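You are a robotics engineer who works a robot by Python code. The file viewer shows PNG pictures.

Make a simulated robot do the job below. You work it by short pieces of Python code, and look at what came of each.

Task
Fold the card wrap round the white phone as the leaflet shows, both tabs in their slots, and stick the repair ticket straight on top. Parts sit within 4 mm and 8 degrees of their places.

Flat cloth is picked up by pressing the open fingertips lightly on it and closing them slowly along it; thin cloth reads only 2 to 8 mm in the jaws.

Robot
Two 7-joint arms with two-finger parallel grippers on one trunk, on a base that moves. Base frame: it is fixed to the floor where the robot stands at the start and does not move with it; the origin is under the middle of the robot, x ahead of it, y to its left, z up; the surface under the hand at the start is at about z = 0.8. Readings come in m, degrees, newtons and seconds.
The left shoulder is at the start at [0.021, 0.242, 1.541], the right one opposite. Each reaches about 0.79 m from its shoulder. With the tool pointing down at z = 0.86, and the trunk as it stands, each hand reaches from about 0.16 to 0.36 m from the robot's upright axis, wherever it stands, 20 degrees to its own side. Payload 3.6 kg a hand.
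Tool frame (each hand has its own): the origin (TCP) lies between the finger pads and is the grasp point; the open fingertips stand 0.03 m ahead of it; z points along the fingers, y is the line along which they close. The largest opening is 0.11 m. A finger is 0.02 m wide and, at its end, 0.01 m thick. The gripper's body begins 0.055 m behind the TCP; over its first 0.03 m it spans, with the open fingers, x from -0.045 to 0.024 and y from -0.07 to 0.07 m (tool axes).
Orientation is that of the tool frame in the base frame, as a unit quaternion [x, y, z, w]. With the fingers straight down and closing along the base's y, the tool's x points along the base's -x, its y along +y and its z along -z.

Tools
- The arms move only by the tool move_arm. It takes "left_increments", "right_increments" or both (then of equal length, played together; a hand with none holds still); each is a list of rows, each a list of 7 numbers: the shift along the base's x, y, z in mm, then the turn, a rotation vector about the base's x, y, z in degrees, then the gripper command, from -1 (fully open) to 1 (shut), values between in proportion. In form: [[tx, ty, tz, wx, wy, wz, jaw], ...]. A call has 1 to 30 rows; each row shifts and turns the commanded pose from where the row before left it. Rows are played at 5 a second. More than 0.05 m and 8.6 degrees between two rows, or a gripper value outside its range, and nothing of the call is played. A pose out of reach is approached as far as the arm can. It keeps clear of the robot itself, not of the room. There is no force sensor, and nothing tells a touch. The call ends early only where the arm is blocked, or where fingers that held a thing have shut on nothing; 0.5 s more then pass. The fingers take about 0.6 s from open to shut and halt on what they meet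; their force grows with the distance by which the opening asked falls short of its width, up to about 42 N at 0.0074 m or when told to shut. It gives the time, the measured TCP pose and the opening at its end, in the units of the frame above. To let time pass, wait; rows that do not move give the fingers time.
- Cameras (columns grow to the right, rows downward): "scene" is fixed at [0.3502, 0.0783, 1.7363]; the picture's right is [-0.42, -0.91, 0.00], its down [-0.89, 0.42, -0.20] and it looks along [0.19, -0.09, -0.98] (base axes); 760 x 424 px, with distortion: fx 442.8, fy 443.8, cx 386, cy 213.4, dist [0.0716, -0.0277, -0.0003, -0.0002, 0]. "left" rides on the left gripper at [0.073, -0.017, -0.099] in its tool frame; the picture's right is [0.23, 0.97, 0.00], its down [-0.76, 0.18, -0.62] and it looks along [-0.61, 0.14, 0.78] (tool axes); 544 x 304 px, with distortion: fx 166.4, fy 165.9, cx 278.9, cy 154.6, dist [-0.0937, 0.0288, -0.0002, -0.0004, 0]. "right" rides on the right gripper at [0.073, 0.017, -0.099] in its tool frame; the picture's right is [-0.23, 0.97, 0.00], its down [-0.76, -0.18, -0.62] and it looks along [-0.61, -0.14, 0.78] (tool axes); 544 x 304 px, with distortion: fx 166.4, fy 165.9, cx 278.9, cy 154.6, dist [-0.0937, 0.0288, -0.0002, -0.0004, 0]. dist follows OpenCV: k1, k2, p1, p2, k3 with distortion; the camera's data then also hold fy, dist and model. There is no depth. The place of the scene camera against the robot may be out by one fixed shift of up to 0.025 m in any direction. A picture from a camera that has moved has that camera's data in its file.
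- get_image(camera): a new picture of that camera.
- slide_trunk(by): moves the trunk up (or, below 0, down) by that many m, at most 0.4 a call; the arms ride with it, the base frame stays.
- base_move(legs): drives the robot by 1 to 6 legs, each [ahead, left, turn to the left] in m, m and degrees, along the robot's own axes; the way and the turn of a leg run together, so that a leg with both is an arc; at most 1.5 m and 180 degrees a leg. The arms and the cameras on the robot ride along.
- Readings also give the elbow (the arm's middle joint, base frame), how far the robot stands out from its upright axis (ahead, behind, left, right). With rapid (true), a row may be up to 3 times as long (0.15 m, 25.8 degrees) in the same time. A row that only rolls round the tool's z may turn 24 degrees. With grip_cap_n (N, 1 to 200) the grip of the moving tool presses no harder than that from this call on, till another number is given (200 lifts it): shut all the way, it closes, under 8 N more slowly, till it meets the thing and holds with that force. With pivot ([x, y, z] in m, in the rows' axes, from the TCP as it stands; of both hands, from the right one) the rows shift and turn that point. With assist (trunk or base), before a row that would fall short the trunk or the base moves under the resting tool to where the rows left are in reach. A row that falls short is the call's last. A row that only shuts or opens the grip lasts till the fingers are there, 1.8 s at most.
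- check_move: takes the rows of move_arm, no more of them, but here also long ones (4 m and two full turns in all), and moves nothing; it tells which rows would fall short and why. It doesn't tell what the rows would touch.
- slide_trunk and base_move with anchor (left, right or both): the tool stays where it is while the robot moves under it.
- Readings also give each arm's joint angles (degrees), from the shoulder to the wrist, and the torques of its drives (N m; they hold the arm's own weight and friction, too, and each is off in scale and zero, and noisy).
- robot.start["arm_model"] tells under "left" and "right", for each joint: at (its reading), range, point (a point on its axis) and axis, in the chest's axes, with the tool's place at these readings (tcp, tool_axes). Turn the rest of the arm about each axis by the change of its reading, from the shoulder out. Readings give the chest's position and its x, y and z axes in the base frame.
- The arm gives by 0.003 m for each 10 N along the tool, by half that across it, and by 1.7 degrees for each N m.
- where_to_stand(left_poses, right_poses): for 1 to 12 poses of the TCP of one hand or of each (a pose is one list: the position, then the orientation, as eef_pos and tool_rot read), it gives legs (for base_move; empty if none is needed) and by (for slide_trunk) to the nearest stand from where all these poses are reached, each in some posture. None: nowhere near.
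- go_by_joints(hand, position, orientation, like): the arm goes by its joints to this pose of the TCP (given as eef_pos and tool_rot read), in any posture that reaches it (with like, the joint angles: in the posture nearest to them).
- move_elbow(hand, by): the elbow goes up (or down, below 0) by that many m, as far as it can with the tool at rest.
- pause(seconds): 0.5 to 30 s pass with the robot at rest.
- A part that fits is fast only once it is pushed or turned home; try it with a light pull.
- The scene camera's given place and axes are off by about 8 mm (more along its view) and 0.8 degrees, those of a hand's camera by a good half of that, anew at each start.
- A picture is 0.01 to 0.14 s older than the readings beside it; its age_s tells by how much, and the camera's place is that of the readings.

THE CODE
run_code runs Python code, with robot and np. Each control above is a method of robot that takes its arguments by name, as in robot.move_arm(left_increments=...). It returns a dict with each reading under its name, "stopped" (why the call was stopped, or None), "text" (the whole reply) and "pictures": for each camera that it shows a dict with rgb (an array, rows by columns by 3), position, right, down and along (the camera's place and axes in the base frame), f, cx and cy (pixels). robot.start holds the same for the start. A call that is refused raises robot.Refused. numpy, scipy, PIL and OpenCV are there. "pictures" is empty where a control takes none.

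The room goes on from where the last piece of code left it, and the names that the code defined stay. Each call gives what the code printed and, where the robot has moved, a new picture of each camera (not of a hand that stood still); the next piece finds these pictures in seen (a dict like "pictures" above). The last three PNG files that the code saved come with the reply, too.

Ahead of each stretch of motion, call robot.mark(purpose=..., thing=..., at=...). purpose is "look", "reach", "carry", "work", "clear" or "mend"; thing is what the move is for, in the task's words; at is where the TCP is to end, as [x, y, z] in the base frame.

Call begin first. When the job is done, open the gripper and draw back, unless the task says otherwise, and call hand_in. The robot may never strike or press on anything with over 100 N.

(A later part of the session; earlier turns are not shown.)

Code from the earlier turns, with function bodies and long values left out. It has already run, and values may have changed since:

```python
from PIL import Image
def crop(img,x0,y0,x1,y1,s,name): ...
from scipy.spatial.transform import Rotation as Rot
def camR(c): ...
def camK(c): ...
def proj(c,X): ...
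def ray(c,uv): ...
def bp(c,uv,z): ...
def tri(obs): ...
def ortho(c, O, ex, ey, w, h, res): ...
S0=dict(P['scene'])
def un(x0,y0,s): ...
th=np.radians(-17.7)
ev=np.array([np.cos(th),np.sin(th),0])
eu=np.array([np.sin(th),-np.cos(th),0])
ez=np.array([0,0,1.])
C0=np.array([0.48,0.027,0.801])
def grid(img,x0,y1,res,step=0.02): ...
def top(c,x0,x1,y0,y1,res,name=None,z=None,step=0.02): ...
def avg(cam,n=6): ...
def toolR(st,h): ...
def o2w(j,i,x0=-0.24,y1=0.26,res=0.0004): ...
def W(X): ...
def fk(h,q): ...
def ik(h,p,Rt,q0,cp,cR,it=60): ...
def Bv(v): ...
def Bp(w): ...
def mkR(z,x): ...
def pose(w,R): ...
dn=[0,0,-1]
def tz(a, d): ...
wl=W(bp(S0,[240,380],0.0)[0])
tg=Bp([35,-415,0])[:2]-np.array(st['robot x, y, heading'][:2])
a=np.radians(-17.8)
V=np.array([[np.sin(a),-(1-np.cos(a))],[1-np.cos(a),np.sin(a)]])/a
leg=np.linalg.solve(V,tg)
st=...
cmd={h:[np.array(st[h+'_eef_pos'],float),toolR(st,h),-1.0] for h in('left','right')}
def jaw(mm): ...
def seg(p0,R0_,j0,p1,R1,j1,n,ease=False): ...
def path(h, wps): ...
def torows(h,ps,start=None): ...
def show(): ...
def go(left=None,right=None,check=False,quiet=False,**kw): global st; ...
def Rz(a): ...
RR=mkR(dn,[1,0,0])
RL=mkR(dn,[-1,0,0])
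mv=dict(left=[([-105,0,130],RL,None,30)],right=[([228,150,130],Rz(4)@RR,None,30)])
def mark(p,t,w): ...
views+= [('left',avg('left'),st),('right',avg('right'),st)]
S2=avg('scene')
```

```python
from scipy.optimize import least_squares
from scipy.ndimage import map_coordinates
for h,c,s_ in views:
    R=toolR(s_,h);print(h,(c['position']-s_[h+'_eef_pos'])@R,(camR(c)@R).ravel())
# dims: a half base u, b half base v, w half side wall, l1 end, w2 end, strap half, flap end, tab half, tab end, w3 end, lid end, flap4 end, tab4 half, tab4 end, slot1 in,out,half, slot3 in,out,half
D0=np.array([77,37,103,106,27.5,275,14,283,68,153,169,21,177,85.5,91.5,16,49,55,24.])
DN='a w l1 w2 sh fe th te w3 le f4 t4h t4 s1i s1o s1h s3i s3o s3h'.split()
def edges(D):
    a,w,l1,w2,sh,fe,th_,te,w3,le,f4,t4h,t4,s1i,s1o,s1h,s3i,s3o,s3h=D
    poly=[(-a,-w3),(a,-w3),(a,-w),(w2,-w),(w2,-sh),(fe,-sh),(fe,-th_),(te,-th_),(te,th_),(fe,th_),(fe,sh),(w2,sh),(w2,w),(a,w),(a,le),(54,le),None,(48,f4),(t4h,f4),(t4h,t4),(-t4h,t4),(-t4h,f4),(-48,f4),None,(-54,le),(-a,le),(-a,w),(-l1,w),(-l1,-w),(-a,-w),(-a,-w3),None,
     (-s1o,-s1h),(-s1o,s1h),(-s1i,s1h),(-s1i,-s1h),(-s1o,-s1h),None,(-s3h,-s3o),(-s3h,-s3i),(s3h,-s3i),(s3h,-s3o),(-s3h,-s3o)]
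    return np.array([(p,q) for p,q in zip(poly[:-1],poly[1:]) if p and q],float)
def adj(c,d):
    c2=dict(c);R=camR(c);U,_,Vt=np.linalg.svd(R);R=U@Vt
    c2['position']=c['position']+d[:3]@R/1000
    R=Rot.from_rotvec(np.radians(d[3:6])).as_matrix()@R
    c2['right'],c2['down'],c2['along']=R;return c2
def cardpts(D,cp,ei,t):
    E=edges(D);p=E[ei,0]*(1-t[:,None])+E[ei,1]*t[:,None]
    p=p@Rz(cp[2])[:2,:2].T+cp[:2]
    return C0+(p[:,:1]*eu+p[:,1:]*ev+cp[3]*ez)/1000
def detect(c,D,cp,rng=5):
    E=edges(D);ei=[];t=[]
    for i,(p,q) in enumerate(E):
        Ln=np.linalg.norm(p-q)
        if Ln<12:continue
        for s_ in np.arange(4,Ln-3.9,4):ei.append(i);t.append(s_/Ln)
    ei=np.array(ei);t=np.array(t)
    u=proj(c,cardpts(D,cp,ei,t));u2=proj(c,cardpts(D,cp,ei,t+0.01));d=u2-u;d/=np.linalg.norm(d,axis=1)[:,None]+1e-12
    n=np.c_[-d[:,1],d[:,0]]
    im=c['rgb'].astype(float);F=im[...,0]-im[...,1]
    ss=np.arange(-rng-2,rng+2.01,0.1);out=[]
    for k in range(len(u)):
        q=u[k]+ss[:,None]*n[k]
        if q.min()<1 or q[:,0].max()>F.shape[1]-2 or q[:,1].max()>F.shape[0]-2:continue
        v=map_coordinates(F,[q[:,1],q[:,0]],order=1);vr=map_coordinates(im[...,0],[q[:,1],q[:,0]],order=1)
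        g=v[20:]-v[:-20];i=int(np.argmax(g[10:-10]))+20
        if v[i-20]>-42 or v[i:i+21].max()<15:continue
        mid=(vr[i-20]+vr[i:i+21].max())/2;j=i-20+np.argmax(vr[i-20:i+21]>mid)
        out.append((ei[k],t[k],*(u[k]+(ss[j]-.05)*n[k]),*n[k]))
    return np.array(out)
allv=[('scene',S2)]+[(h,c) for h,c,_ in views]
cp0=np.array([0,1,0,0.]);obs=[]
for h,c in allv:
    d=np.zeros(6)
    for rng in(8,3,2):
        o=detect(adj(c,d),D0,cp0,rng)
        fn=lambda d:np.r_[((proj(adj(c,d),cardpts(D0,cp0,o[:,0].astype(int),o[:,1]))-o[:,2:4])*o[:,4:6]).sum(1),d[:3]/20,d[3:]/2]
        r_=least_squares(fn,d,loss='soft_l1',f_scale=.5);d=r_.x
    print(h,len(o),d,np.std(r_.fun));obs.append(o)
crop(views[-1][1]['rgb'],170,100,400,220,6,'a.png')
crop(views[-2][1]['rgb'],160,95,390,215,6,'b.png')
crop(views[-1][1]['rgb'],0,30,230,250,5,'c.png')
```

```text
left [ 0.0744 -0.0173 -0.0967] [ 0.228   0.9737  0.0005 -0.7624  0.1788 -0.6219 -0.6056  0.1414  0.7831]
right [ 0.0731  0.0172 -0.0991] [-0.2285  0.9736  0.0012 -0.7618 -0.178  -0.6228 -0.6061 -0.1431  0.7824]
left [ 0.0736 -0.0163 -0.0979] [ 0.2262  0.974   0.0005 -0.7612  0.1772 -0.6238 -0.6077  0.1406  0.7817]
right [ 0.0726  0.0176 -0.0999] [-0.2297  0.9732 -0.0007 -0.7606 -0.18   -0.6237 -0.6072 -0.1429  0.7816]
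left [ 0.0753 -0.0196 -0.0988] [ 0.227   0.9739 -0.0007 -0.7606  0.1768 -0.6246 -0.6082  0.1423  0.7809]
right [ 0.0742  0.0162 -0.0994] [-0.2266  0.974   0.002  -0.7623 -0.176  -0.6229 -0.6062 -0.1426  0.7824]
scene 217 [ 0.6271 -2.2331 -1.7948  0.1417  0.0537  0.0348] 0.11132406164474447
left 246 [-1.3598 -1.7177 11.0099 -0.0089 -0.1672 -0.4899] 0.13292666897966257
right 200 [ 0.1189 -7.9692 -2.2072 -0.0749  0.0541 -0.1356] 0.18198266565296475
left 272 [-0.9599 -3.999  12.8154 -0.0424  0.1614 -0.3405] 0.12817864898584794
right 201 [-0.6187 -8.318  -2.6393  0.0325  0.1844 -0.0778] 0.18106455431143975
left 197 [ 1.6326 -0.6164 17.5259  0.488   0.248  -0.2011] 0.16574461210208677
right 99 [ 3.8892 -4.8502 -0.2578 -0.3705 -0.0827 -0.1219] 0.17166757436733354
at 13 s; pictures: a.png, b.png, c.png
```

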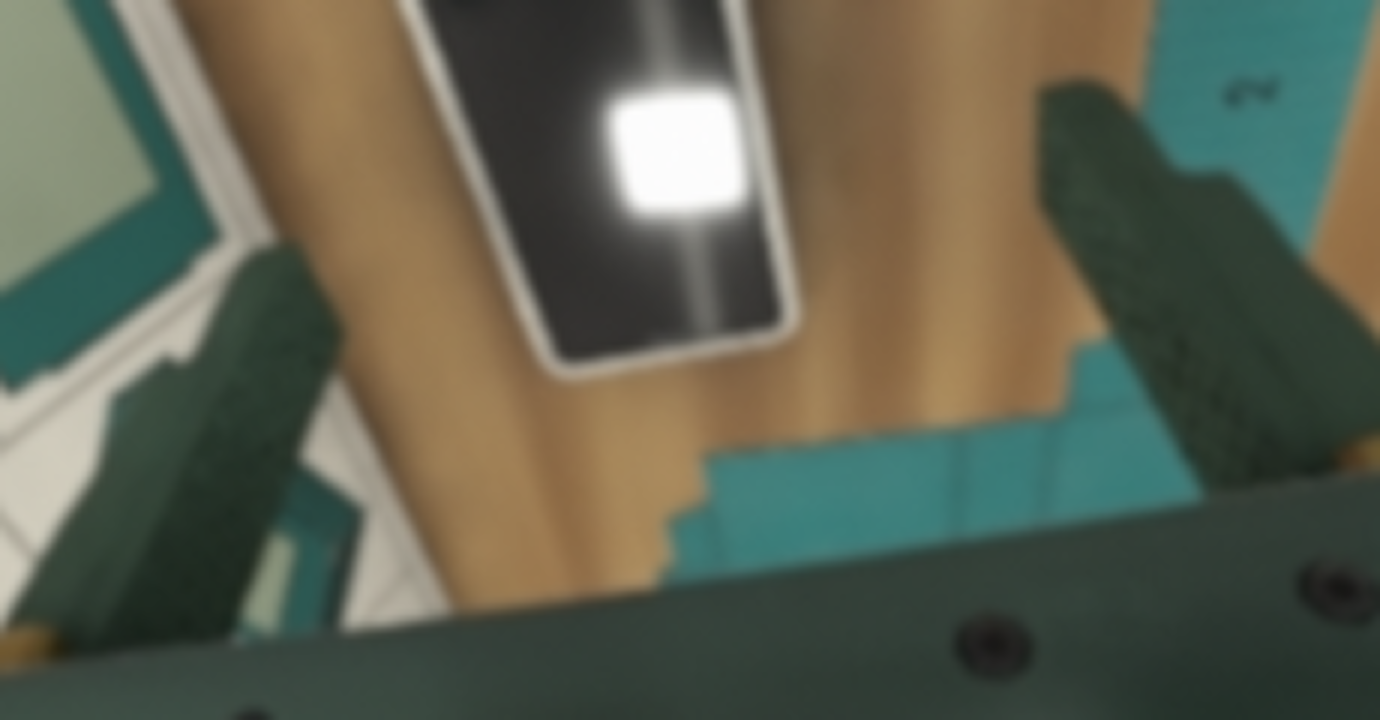

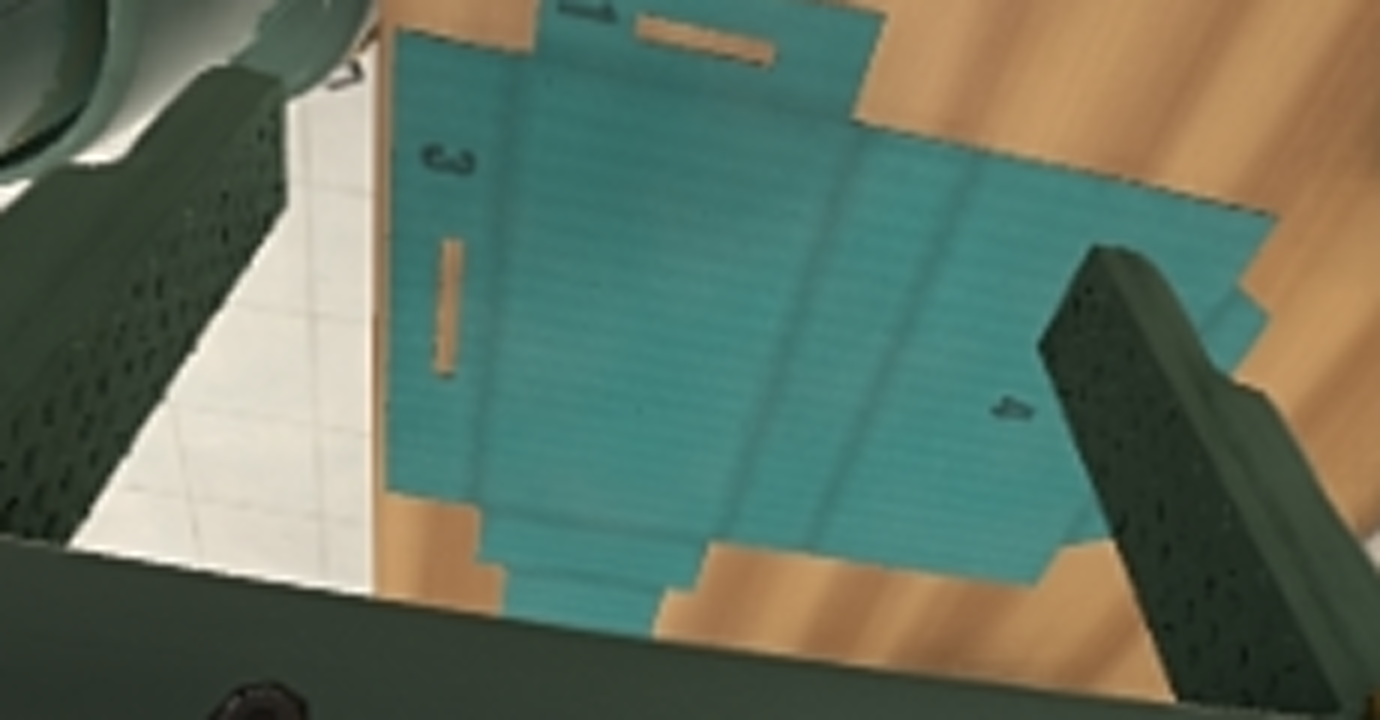

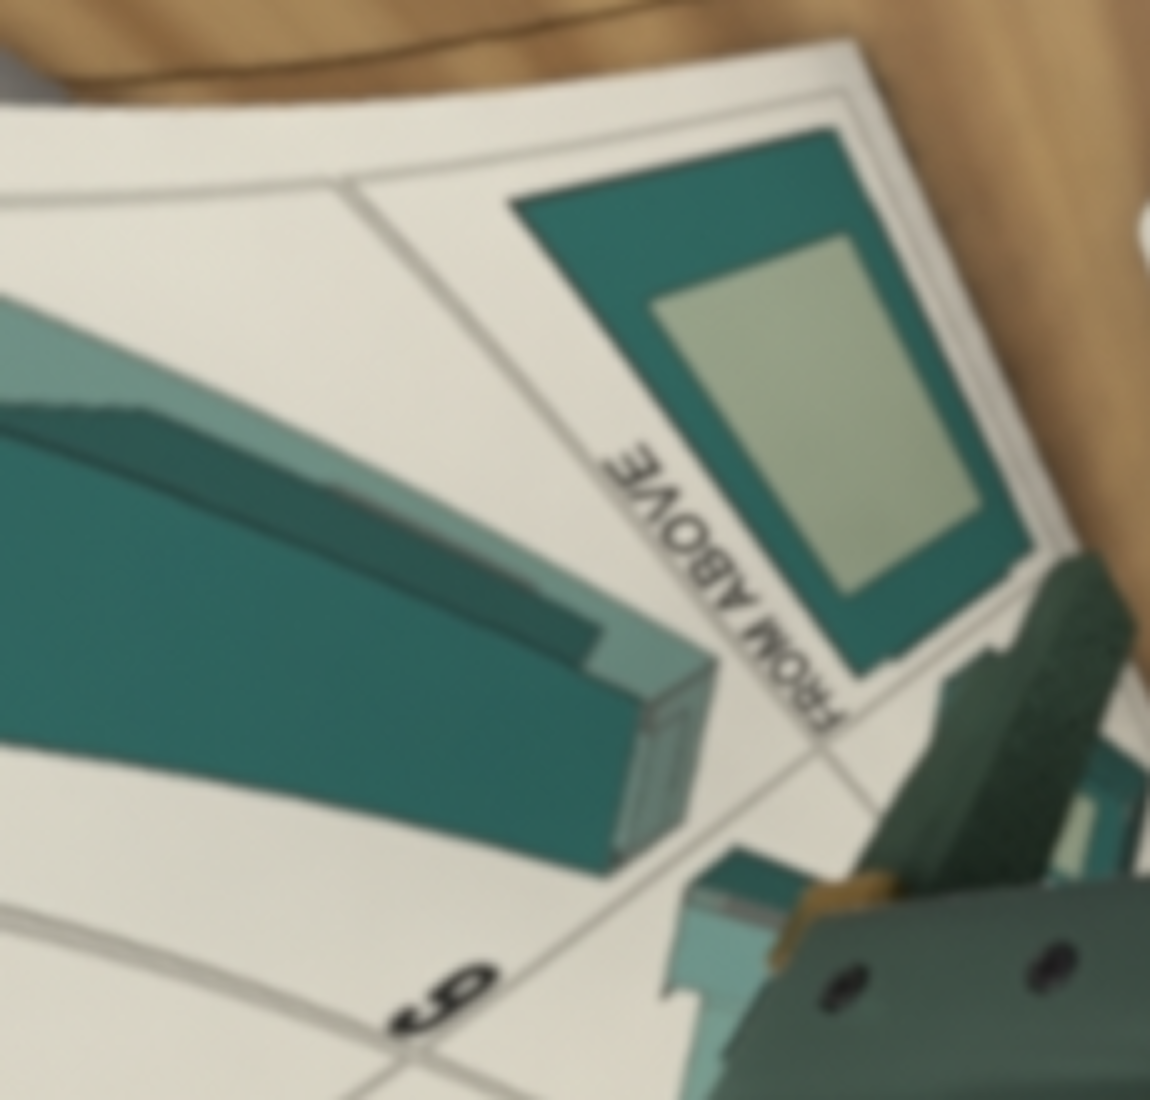

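```python
fl=un(160,95,6);fr=un(170,100,6)
FT={'left':[((1,-1),fl(284,76)),((-1,-1),fl(287,204)),((1,1),fl(1093,245)),((-1,1),fl(1038,346))],
    'right':[((1,1),fr(1038,92)),((-1,1),fr(1038,200)),((1,-1),fr(298,246)),((-1,-1),fr(346,330))]}
def unpack(x): return dict(scene=x[:6],left=x[6:12],right=x[12:18]),x[18:22],x[22:41],x[41:43],x[43:].reshape(-1,6)
def res(x):
    M,cp,D,fg,pv=unpack(x);out=[]
    for k,((h,c),o) in enumerate(zip(allv,obs)):
        cc=adj(c,M[h]+pv[k])
        out.append(((proj(cc,cardpts(D,cp,o[:,0].astype(int),o[:,1]))-o[:,2:4])*o[:,4:6]).sum(1)/0.4)
    for h in FT:
        for (sx,sy),uv in FT[h]:
            out.append((proj(adj(nom[h],M[h]),np.array([sx*fg[0],sy*55,fg[1]])/1000)[0]-uv)/0.4)
    out+=[M['scene']/[15,15,15,.6,.6,.6],M['left']/[3,3,6,.3,.3,.3],M['right']/[3,3,6,.3,.3,.3],(pv/[.8,.8,.8,.1,.1,.1]).ravel(),(D-D0)/10,(fg-[9.5,30])/[1,1.5]]
    return np.concatenate(out)
nom={}
for h in FT:
    vs=[(c,s_) for hh,c,s_ in views if hh==h];c=dict(vs[0][0])
    c['position']=np.array([0.073,-0.017 if h=='left' else 0.017,-0.099])
    c['right'],c['down'],c['along']=np.mean([camR(c_)@toolR(s_,h) for c_,s_ in vs],0);nom[h]=c
x0=np.r_[np.zeros(18),cp0,D0,9.5,30,np.zeros(6*len(allv))]
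r_=least_squares(res,x0,loss='soft_l1',f_scale=2);M,cp,D,fg,pv=unpack(r_.x)
sd=np.sqrt(np.diag(np.linalg.inv(r_.jac.T@r_.jac)))
print(M,cp,sd[18:22],dict(zip(DN,np.round(D,1))),fg,pv,sep='\n')
def cal(h,c): return adj(c,M[h])
```

```text
{'scene': array([ -4.209 ,   2.6062, -10.6995,  -0.269 ,  -0.017 ,   0.475 ]), 'left': array([ 2.567 , -2.4756, 11.0779,  0.1301, -0.0864,  0.0498]), 'right': array([-1.0381, -4.5919, -1.7325, -0.0323, -0.1046,  0.2234])}
[-3.0131  3.2838  0.4537 -1.8259]
[0.4497 0.4642 0.1008 1.6777]
{'a': np.float64(77.7), 'w': np.float64(37.7), 'l1': np.float64(104.3), 'w2': np.float64(103.6), 'sh': np.float64(27.7), 'fe': np.float64(279.0), 'th': np.float64(14.9), 'te': np.float64(286.5), 'w3': np.float64(68.9), 'le': np.float64(155.3), 'f4': np.float64(171.7), 't4h': np.float64(20.8), 't4': np.float64(179.2), 's1i': np.float64(86.8), 's1o': np.float64(92.3), 's1h': np.float64(16.1), 's3i': np.float64(49.8), 's3o': np.float64(55.7), 's3h': np.float64(24.2)}
[ 9.1029 28.7959]
[[-0.0119  0.0074 -0.0287 -0.0073 -0.0005  0.0123]
 [ 0.3007  1.1957 -0.2929  0.0366 -0.025  -0.0077]
 [ 0.2393 -0.1708 -0.6155 -0.0103 -0.0594  0.0315]
 [-0.0857 -0.1593  0.1464 -0.0043  0.0215  0.019 ]
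 [ 0.1031 -0.3265 -0.7304  0.0118 -0.0037  0.0584]
 [ 0.535   0.371   2.3616  0.0387 -0.0311  0.0221]
 [-0.0661 -0.2626  0.4455 -0.0287  0.0282 -0.0104]]
at 13 s; pictures: none, as the robot has not moved
```

```python
r_=least_squares(lambda x:np.r_[res(x),(x[21]+0.4)/1.0],r_.x,loss='soft_l1',f_scale=2);M,cp,D,fg,pv=unpack(r_.x)
print(M,cp,dict(zip(DN,np.round(D,1).tolist())),fg,sep='\n')
C0=C0+(cp[0]*eu+cp[1]*ev)/1000;C0[2]=0.8
th=th+np.radians(cp[2]);ev=np.array([np.cos(th),np.sin(th),0]);eu=np.array([np.sin(th),-np.cos(th),0])
RR=mkR(dn,[1,0,0]);RL=mkR(dn,[-1,0,0])
CV=[adj(c,M[h]+pv[k]) for k,(h,c) in enumerate(allv)]
SC0=cal('scene',S0)
ims=[top(c,0.12,0.32,0.10,0.22,0.0003,z=0.826,step=0.02) for c in (SC0,CV[6],CV[1],CV[3],CV[2],CV[4])]
Image.fromarray(np.vstack([np.hstack(ims[0:2]),np.hstack(ims[2:4]),np.hstack(ims[4:6])])).save('a.png')
top(CV[0],-0.12,0.30,-0.08,0.2,0.0003,'b.png',z=0.8006)
top(CV[5],-0.12,0.12,-0.08,0.1,0.0002,'c.png',z=0.8006,step=0.01);
```

```text
{'scene': array([ -4.1878,   2.4277, -11.4373,  -0.2695,  -0.0171,   0.4736]), 'left': array([ 2.5735, -1.9208, 10.3697,  0.1329, -0.0832,  0.0504]), 'right': array([-1.0407, -4.0331, -2.4447, -0.0301, -0.1068,  0.2195])}
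[-2.9904  3.2638  0.4523 -0.7495]
{'a': 77.6, 'w': 37.7, 'l1': 104.2, 'w2': 103.5, 'sh': 27.7, 'fe': 278.9, 'th': 14.9, 'te': 286.4, 'w3': 68.9, 'le': 155.2, 'f4': 171.6, 't4h': 20.8, 't4': 179.2, 's1i': 86.7, 's1o': 92.3, 's1h': 16.1, 's3i': 49.7, 's3o': 55.6, 's3h': 24.2}
[ 9.1029 27.9049]
at 13 s; pictures: a.png, b.png, c.png
```

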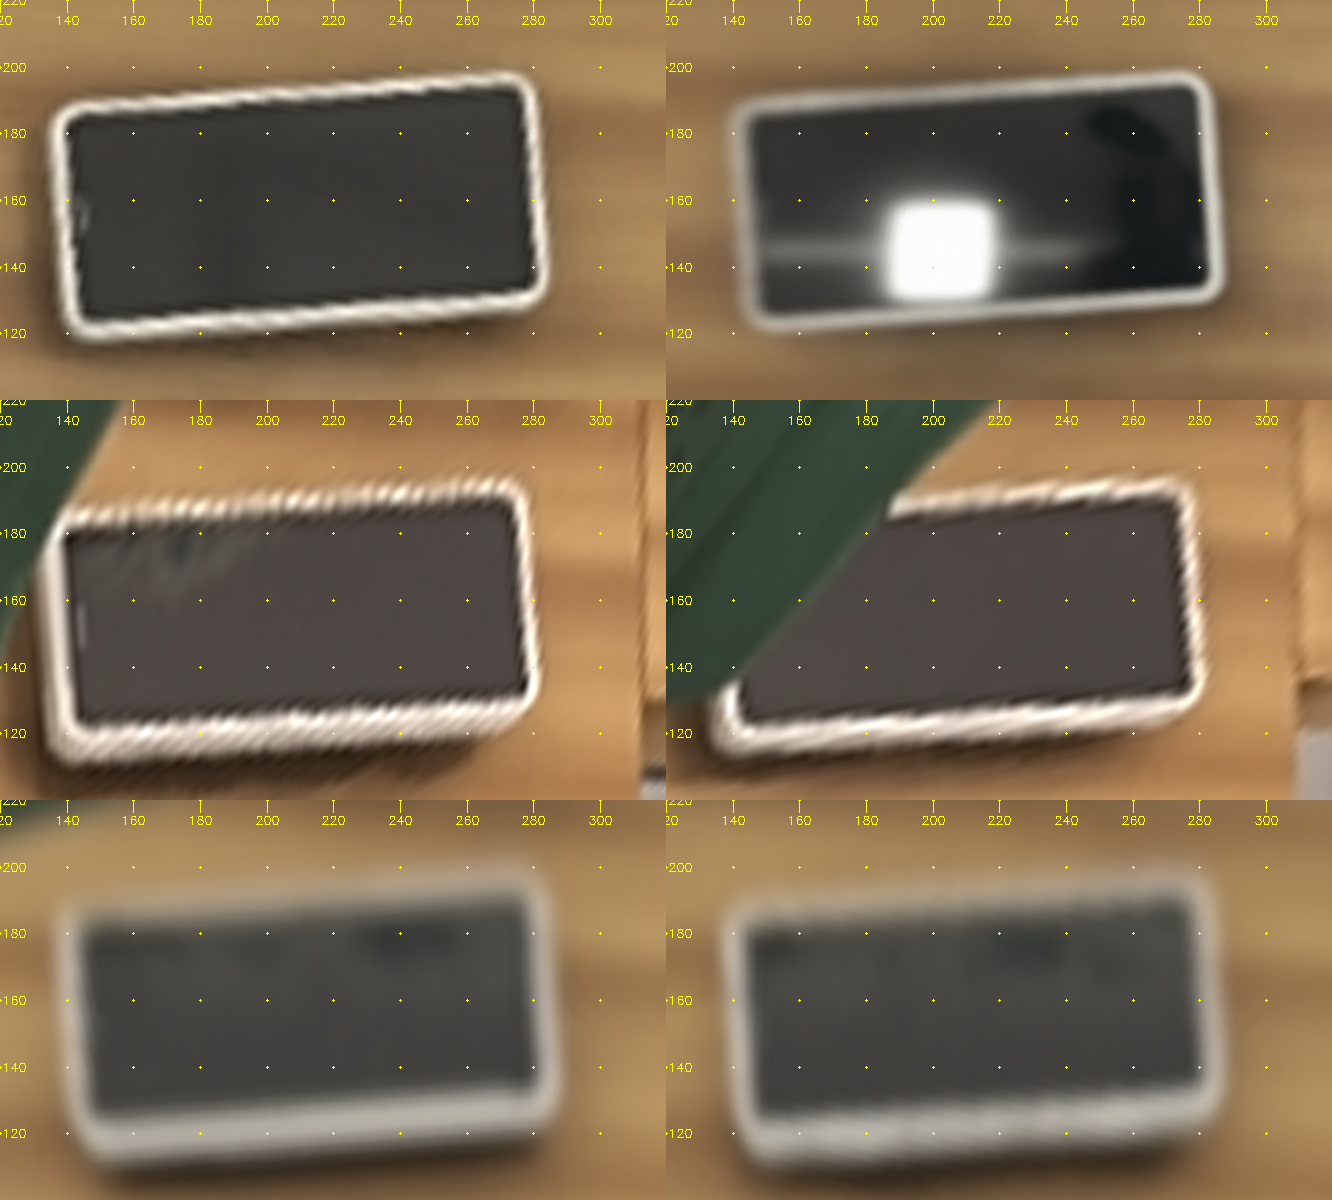

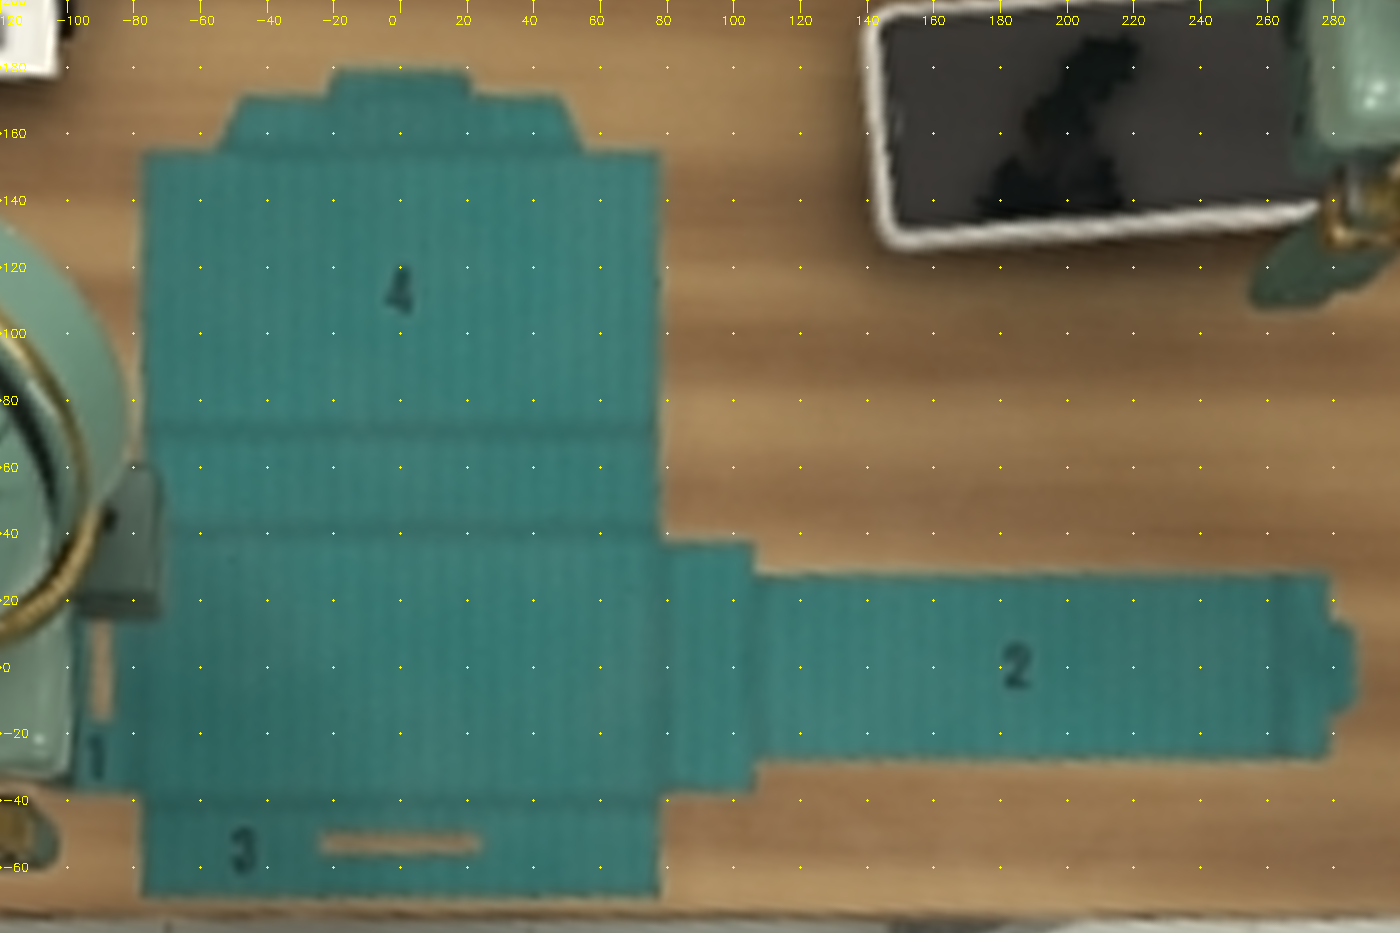

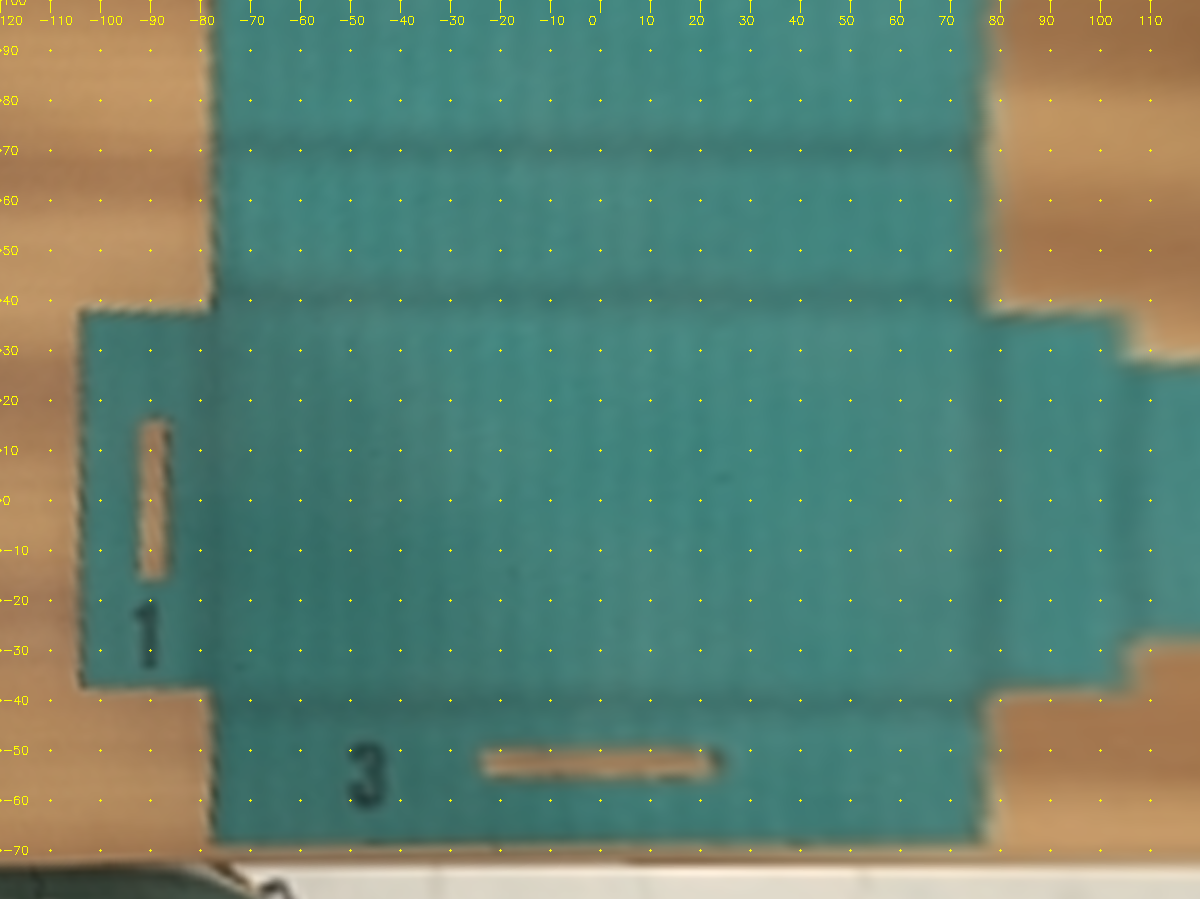

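```python
mark('reach','white phone',[237,161.2,45])
go(right=[([237,161.2,70],Rz(4)@RR,92,25),([237,161.2,45],None,None,12)])
cR=cal('right',avg('right',3));top(cR,0.12,0.32,0.09,0.23,0.0002,'a.png',z=0.823,step=0.01)
go(right=[(None,None,0,10)],grip_cap_n=30)
cR=cal('right',avg('right',3));top(cR,0.12,0.32,0.09,0.23,0.0002,'b.png',z=0.823,step=0.01);
```

```text
["right joints allow a turn about the tool's z of: [190.0, -140.0]"]
left at [-103.5   -4.3  128.7] cmd [-102.    -2.5  131. ] rot err [ 0.1 -0.4 -0.1] grip 0.1095 q [59.9, 33.4, -58.4, 116.7, 119.2, -141.2, 34.6] tq [12.24, 1.43, 5.59, 2.91, -0.09, 0.16, 0.05] elbow [-355. -120.  233.]
right at [235.7 159.7  45.7] cmd [237.  161.2  45. ] rot err [ 0.   0.  -0.2] grip 0.0923 q [65.1, 22.3, -57.9, 65.5, 92.0, -112.5, -23.5] tq [16.71, 0.43, 5.79, 4.23, -0.07, 0.09, -0.03] elbow [372. -93. 240.]
t 14.6 chest [0.1204, 0.1034, 1.1947] out [0.644, 0.301, 0.466, 0.416]
["right joints allow a turn about the tool's z of: [190.0, -140.0]"]
left at [-103.5   -4.1  128.6] cmd [-102.    -2.5  131. ] rot err [ 0.1 -0.4 -0.1] grip 0.1095 q [59.9, 33.4, -58.4, 116.7, 119.2, -141.2, 34.6] tq [12.36, 1.75, 5.59, 2.97, -0.07, 0.16, 0.06] elbow [-355. -120.  233.]
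right at [236.  160.1  45.5] cmd [237.  161.2  45. ] rot err [-0.2 -0.   0.1] grip 0.0706 q [65.1, 22.2, -57.9, 65.3, 92.0, -112.5, -24.0] tq [17.55, 0.6, 5.74, 4.93, 0.1, 0.09, 0.04] elbow [376. -92. 241.]
t 16.4 chest [0.1206, 0.1033, 1.1947] out [0.641, 0.301, 0.466, 0.415]
at 16 s; pictures: scene, right, a.png, b.png
```

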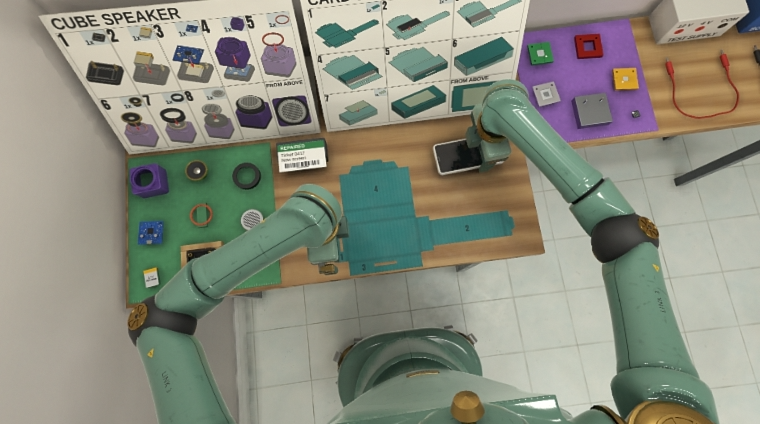

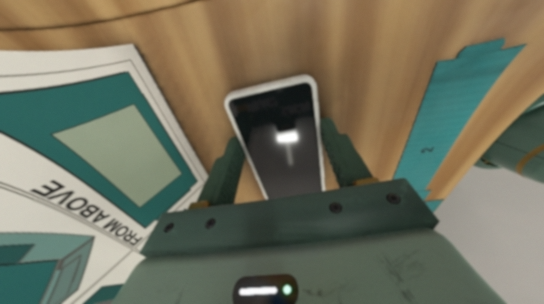

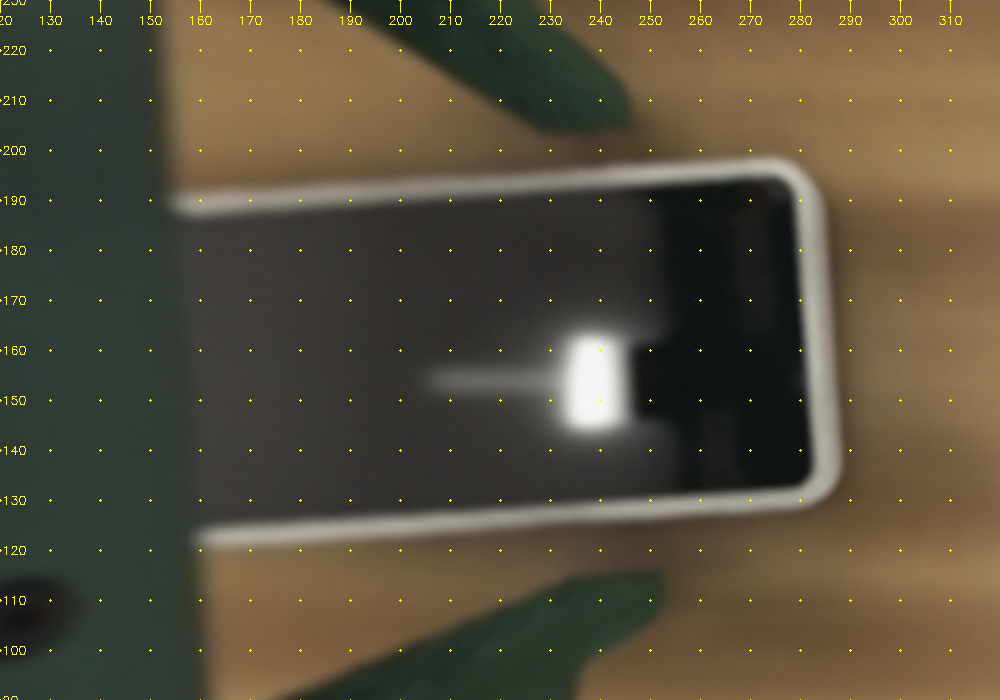

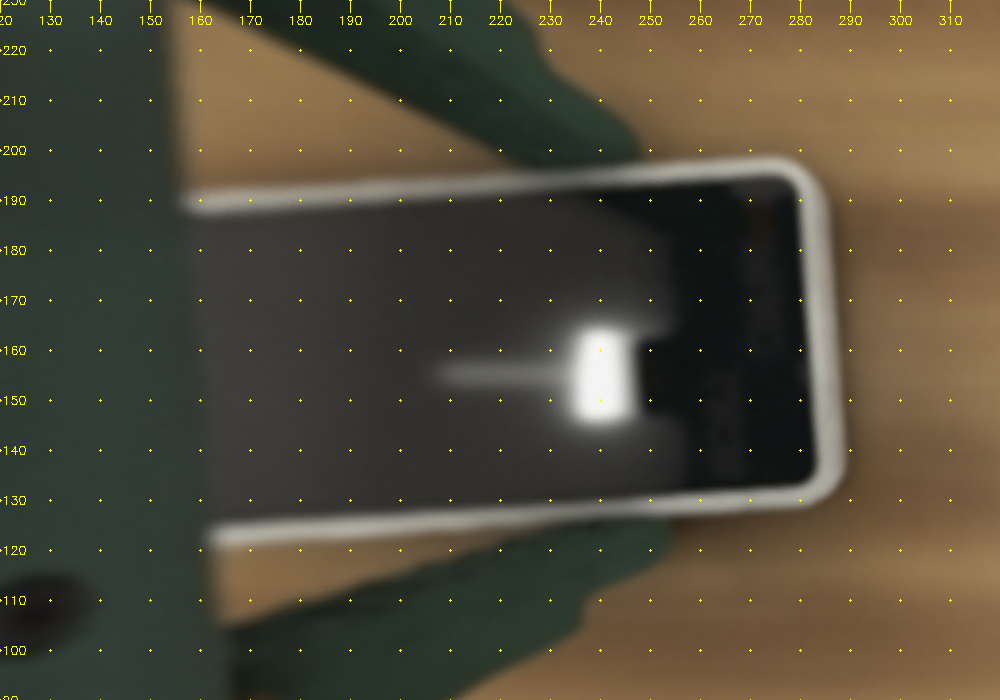

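```python
LOG={'left':[],'right':[]}
def snap(n=3):
    global cL,cR,cS
    out={}
    for h in('left','right'):
        c=avg(h,n);R=toolR(st,h)
        pc=c['position']-R@nom[h]['position']
        LOG[h].append(np.r_[W(st[h+'_eef_pos'])-W(cmd[h][0]),W(pc)-W(cmd[h][0])]);print(h,'read-cmd, cam-cmd',np.round(LOG[h][-1],1))
        out[h]=cal(h,c)
    cL,cR=out['left'],out['right'];cS=cal('scene',avg('scene',n))
mark('carry','white phone',[25,0,40])
go(right=[([237,161,60],None,None,10),([205,138,82],None,None,22),([60,25,70],RR,None,30),([25,0,42],None,None,15)],left=[([-107,0,60],RL,94,6)])
snap()
top(cR,-0.1,0.12,-0.08,0.08,0.0002,'a.png',z=0.82,step=0.01);top(cL,-0.13,0.09,-0.08,0.08,0.0002,'b.png',z=0.82,step=0.01);top(cL,-0.13,0.09,-0.08,0.08,0.0002,'c.png',z=0.801,step=0.01);
```

```text
["left joints allow a turn about the tool's z of: [200.0, -150.0]", "right joints allow a turn about the tool's z of: [140.0, -200.0]"]
left at [-107.4   -0.9   59.4] cmd [-107.   -0.   60.] rot err [-0.   0.2  0. ] grip 0.0941 q [46.2, 29.9, -53.0, 111.3, 101.9, -137.5, 22.5] tq [11.36, 1.69, 5.04, 4.19, -0.11, 0.17, 0.02] elbow [-339. -158.  181.]
right at [24.7 -1.  42.8] cmd [25. -0. 42.] rot err [-0.1  0.1  0.1] grip 0.0706 q [60.9, 8.3, -74.4, 91.7, 95.2, -121.9, 26.9] tq [13.88, -4.04, 6.65, 5.53, 0.15, 0.1, -0.02] elbow [299. -97. 208.]
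t 20.0 chest [0.1204, 0.1036, 1.1951] out [0.48, 0.301, 0.451, 0.32]
left read-cmd, cam-cmd [-0.4 -0.9 -0.6 -0.1 -2.  -1.2]
right read-cmd, cam-cmd [-0.3 -1.   0.8 -0.1 -0.1  1.6]
at 20 s; pictures: scene, right, left, a.png, b.png, c.png
```

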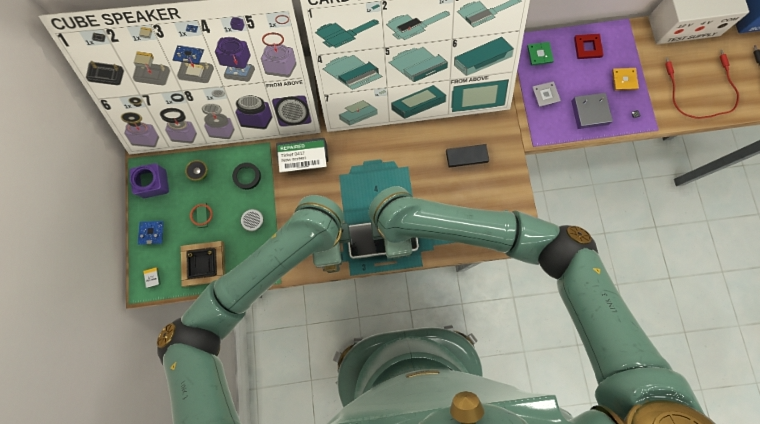

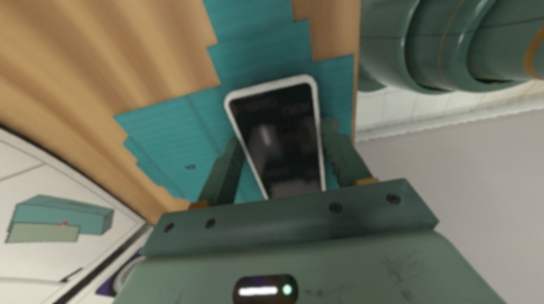

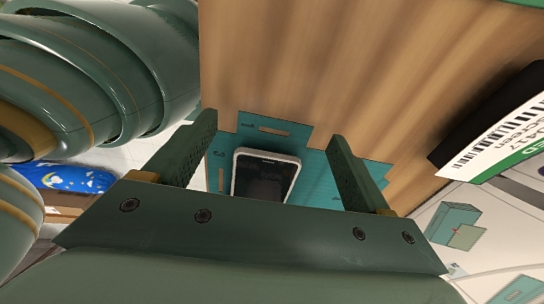

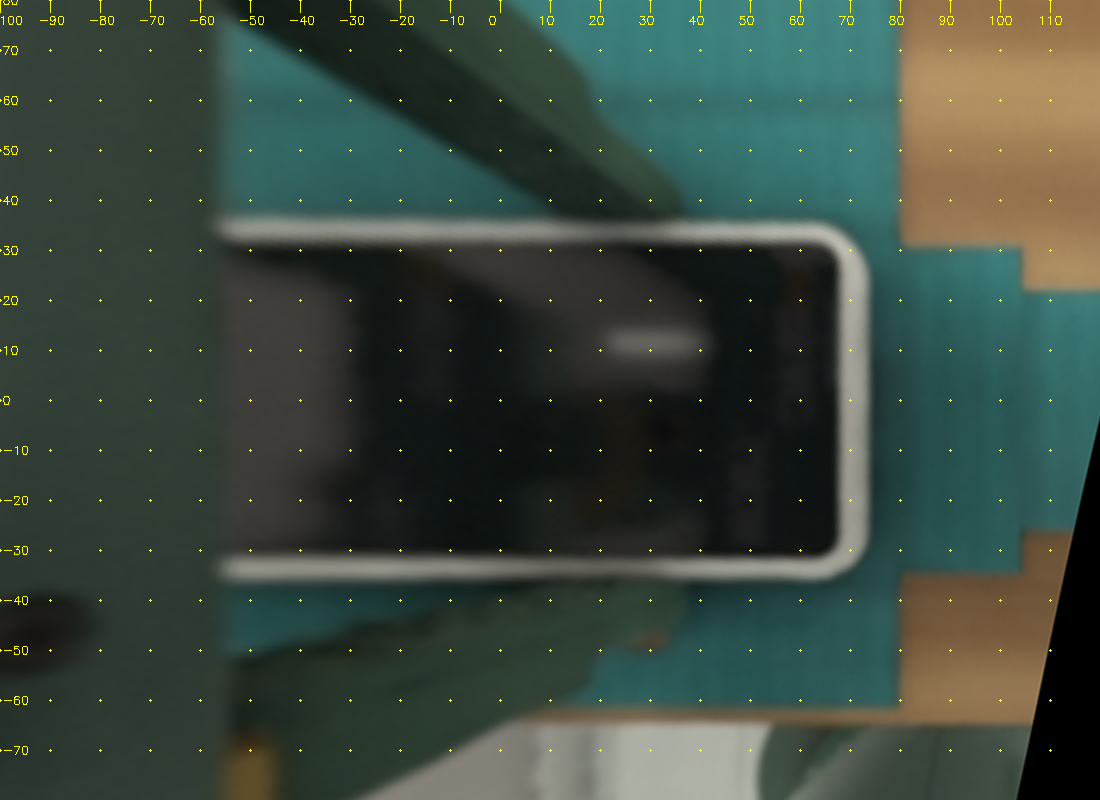

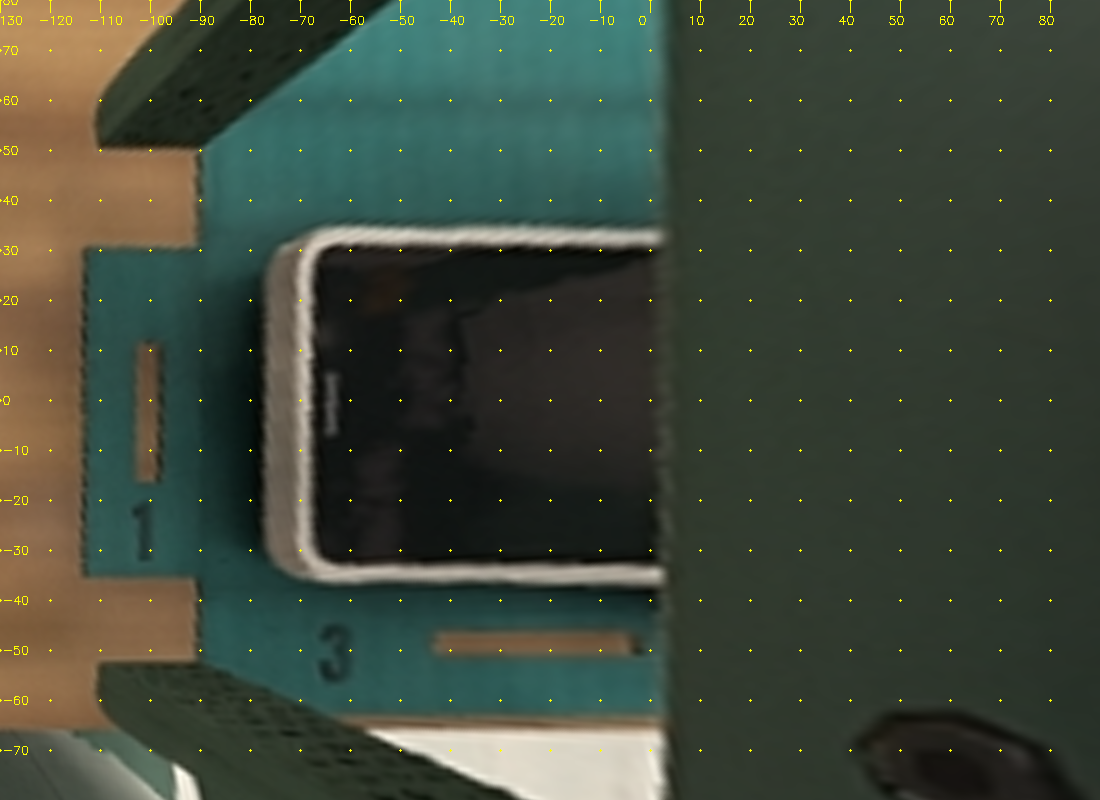

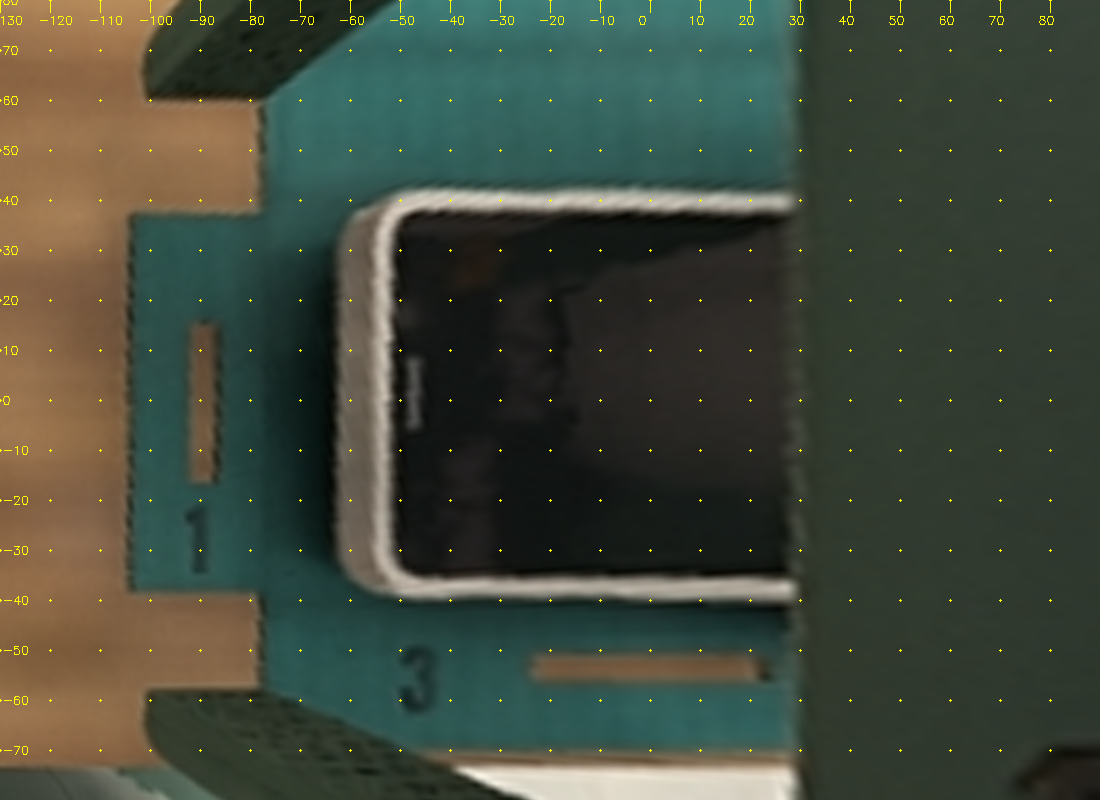

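```python
D[3]=106
def fitcam(c,cp=(0,0,0,0.6),sel=None):
    d=np.zeros(3);cp=np.array(cp,float)
    def sh(d): c2=dict(c);c2['position']=c['position']+Bv(d)/1000;return c2
    for rng in(4,2):
        o=detect(sh(d),D,cp,rng)
        if sel is not None:o=o[sel(W_(cardpts(D,np.zeros(4),o[:,0].astype(int),o[:,1])))]
        r_=least_squares(lambda d:((proj(sh(d),cardpts(D,cp,o[:,0].astype(int),o[:,1]))-o[:,2:4])*o[:,4:6]).sum(1),d,loss='soft_l1',f_scale=.3);d=r_.x
    return sh(d),d,len(o),np.std(r_.fun)
def W_(X): X=np.asarray(X)-C0;return np.c_[X@eu,X@ev,X[:,2]]*1000
def tcp_from(h,c): return W(c['position']-cmd[h][1]@cal(h,nom[h])['position'])
for h,c in(('left',cL),('right',cR)):
    f_=fitcam(c);print(h,f_[1:],tcp_from(h,f_[0]))
mark('carry','white phone',[24.3,0,31])
go(right=[([24.3,0.3,33],None,None,4),([24.3,0.3,29.5],None,None,1.5)],left=[([-105.5,0.8,33],RL,88,6)])
snap()
for h,c in(('left',cL),('right',cR)):
    f_=fitcam(c);print(h,f_[1:],tcp_from(h,f_[0]))
crop(cL['rgb'],170,80,390,220,6,'a.png')
```

```text
left (array([ 0.727 ,  0.8758, -0.7082]), 31, np.float64(0.23407417421053248)) [-106.0701   -1.111    58.2918]
right (array([ 1.2616, -0.0712, -0.9637]), 63, np.float64(0.15844853788752258)) [26.3078  0.1353 42.5252]
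["left joints allow a turn about the tool's z of: [190.0, -150.0]", "right joints allow a turn about the tool's z of: [150.0, -190.0]"]
left at [-105.     0.2   32.3] cmd [-105.5    0.8   33. ] rot err [-0.   0.2  0. ] grip 0.0878 q [42.2, 28.2, -51.7, 108.2, 94.4, -133.7, 16.3] tq [10.98, 1.37, 4.47, 4.75, -0.15, 0.17, 0.12] elbow [-329. -172.  166.]
right at [24.1 -2.  32.6] cmd [24.3  0.3 29.5] rot err [-0.1  0.1  0.1] grip 0.0706 q [59.6, 7.8, -74.5, 90.2, 92.8, -120.3, 25.0] tq [13.66, -3.38, 5.55, 4.48, -0.02, 0.0, 0.08] elbow [292. -98. 203.]
t 21.4 chest [0.1199, 0.1036, 1.1952] out [0.478, 0.301, 0.442, 0.319]
left read-cmd, cam-cmd [ 0.5 -0.6 -0.7  0.1 -2.2 -1.9]
right read-cmd, cam-cmd [-0.2 -2.3  3.1 -1.1  0.1  3. ]
left (array([0.7352, 0.2834, 0.0402]), 27, np.float64(0.15674938126580812)) [-104.3902   -1.0652   31.3356]
right (array([ 2.0021, -0.2213, -1.1492]), 65, np.float64(0.2091095343084057)) [25.3198  0.4978 31.2438]
at 21 s; pictures: scene, right, left, a.png
```

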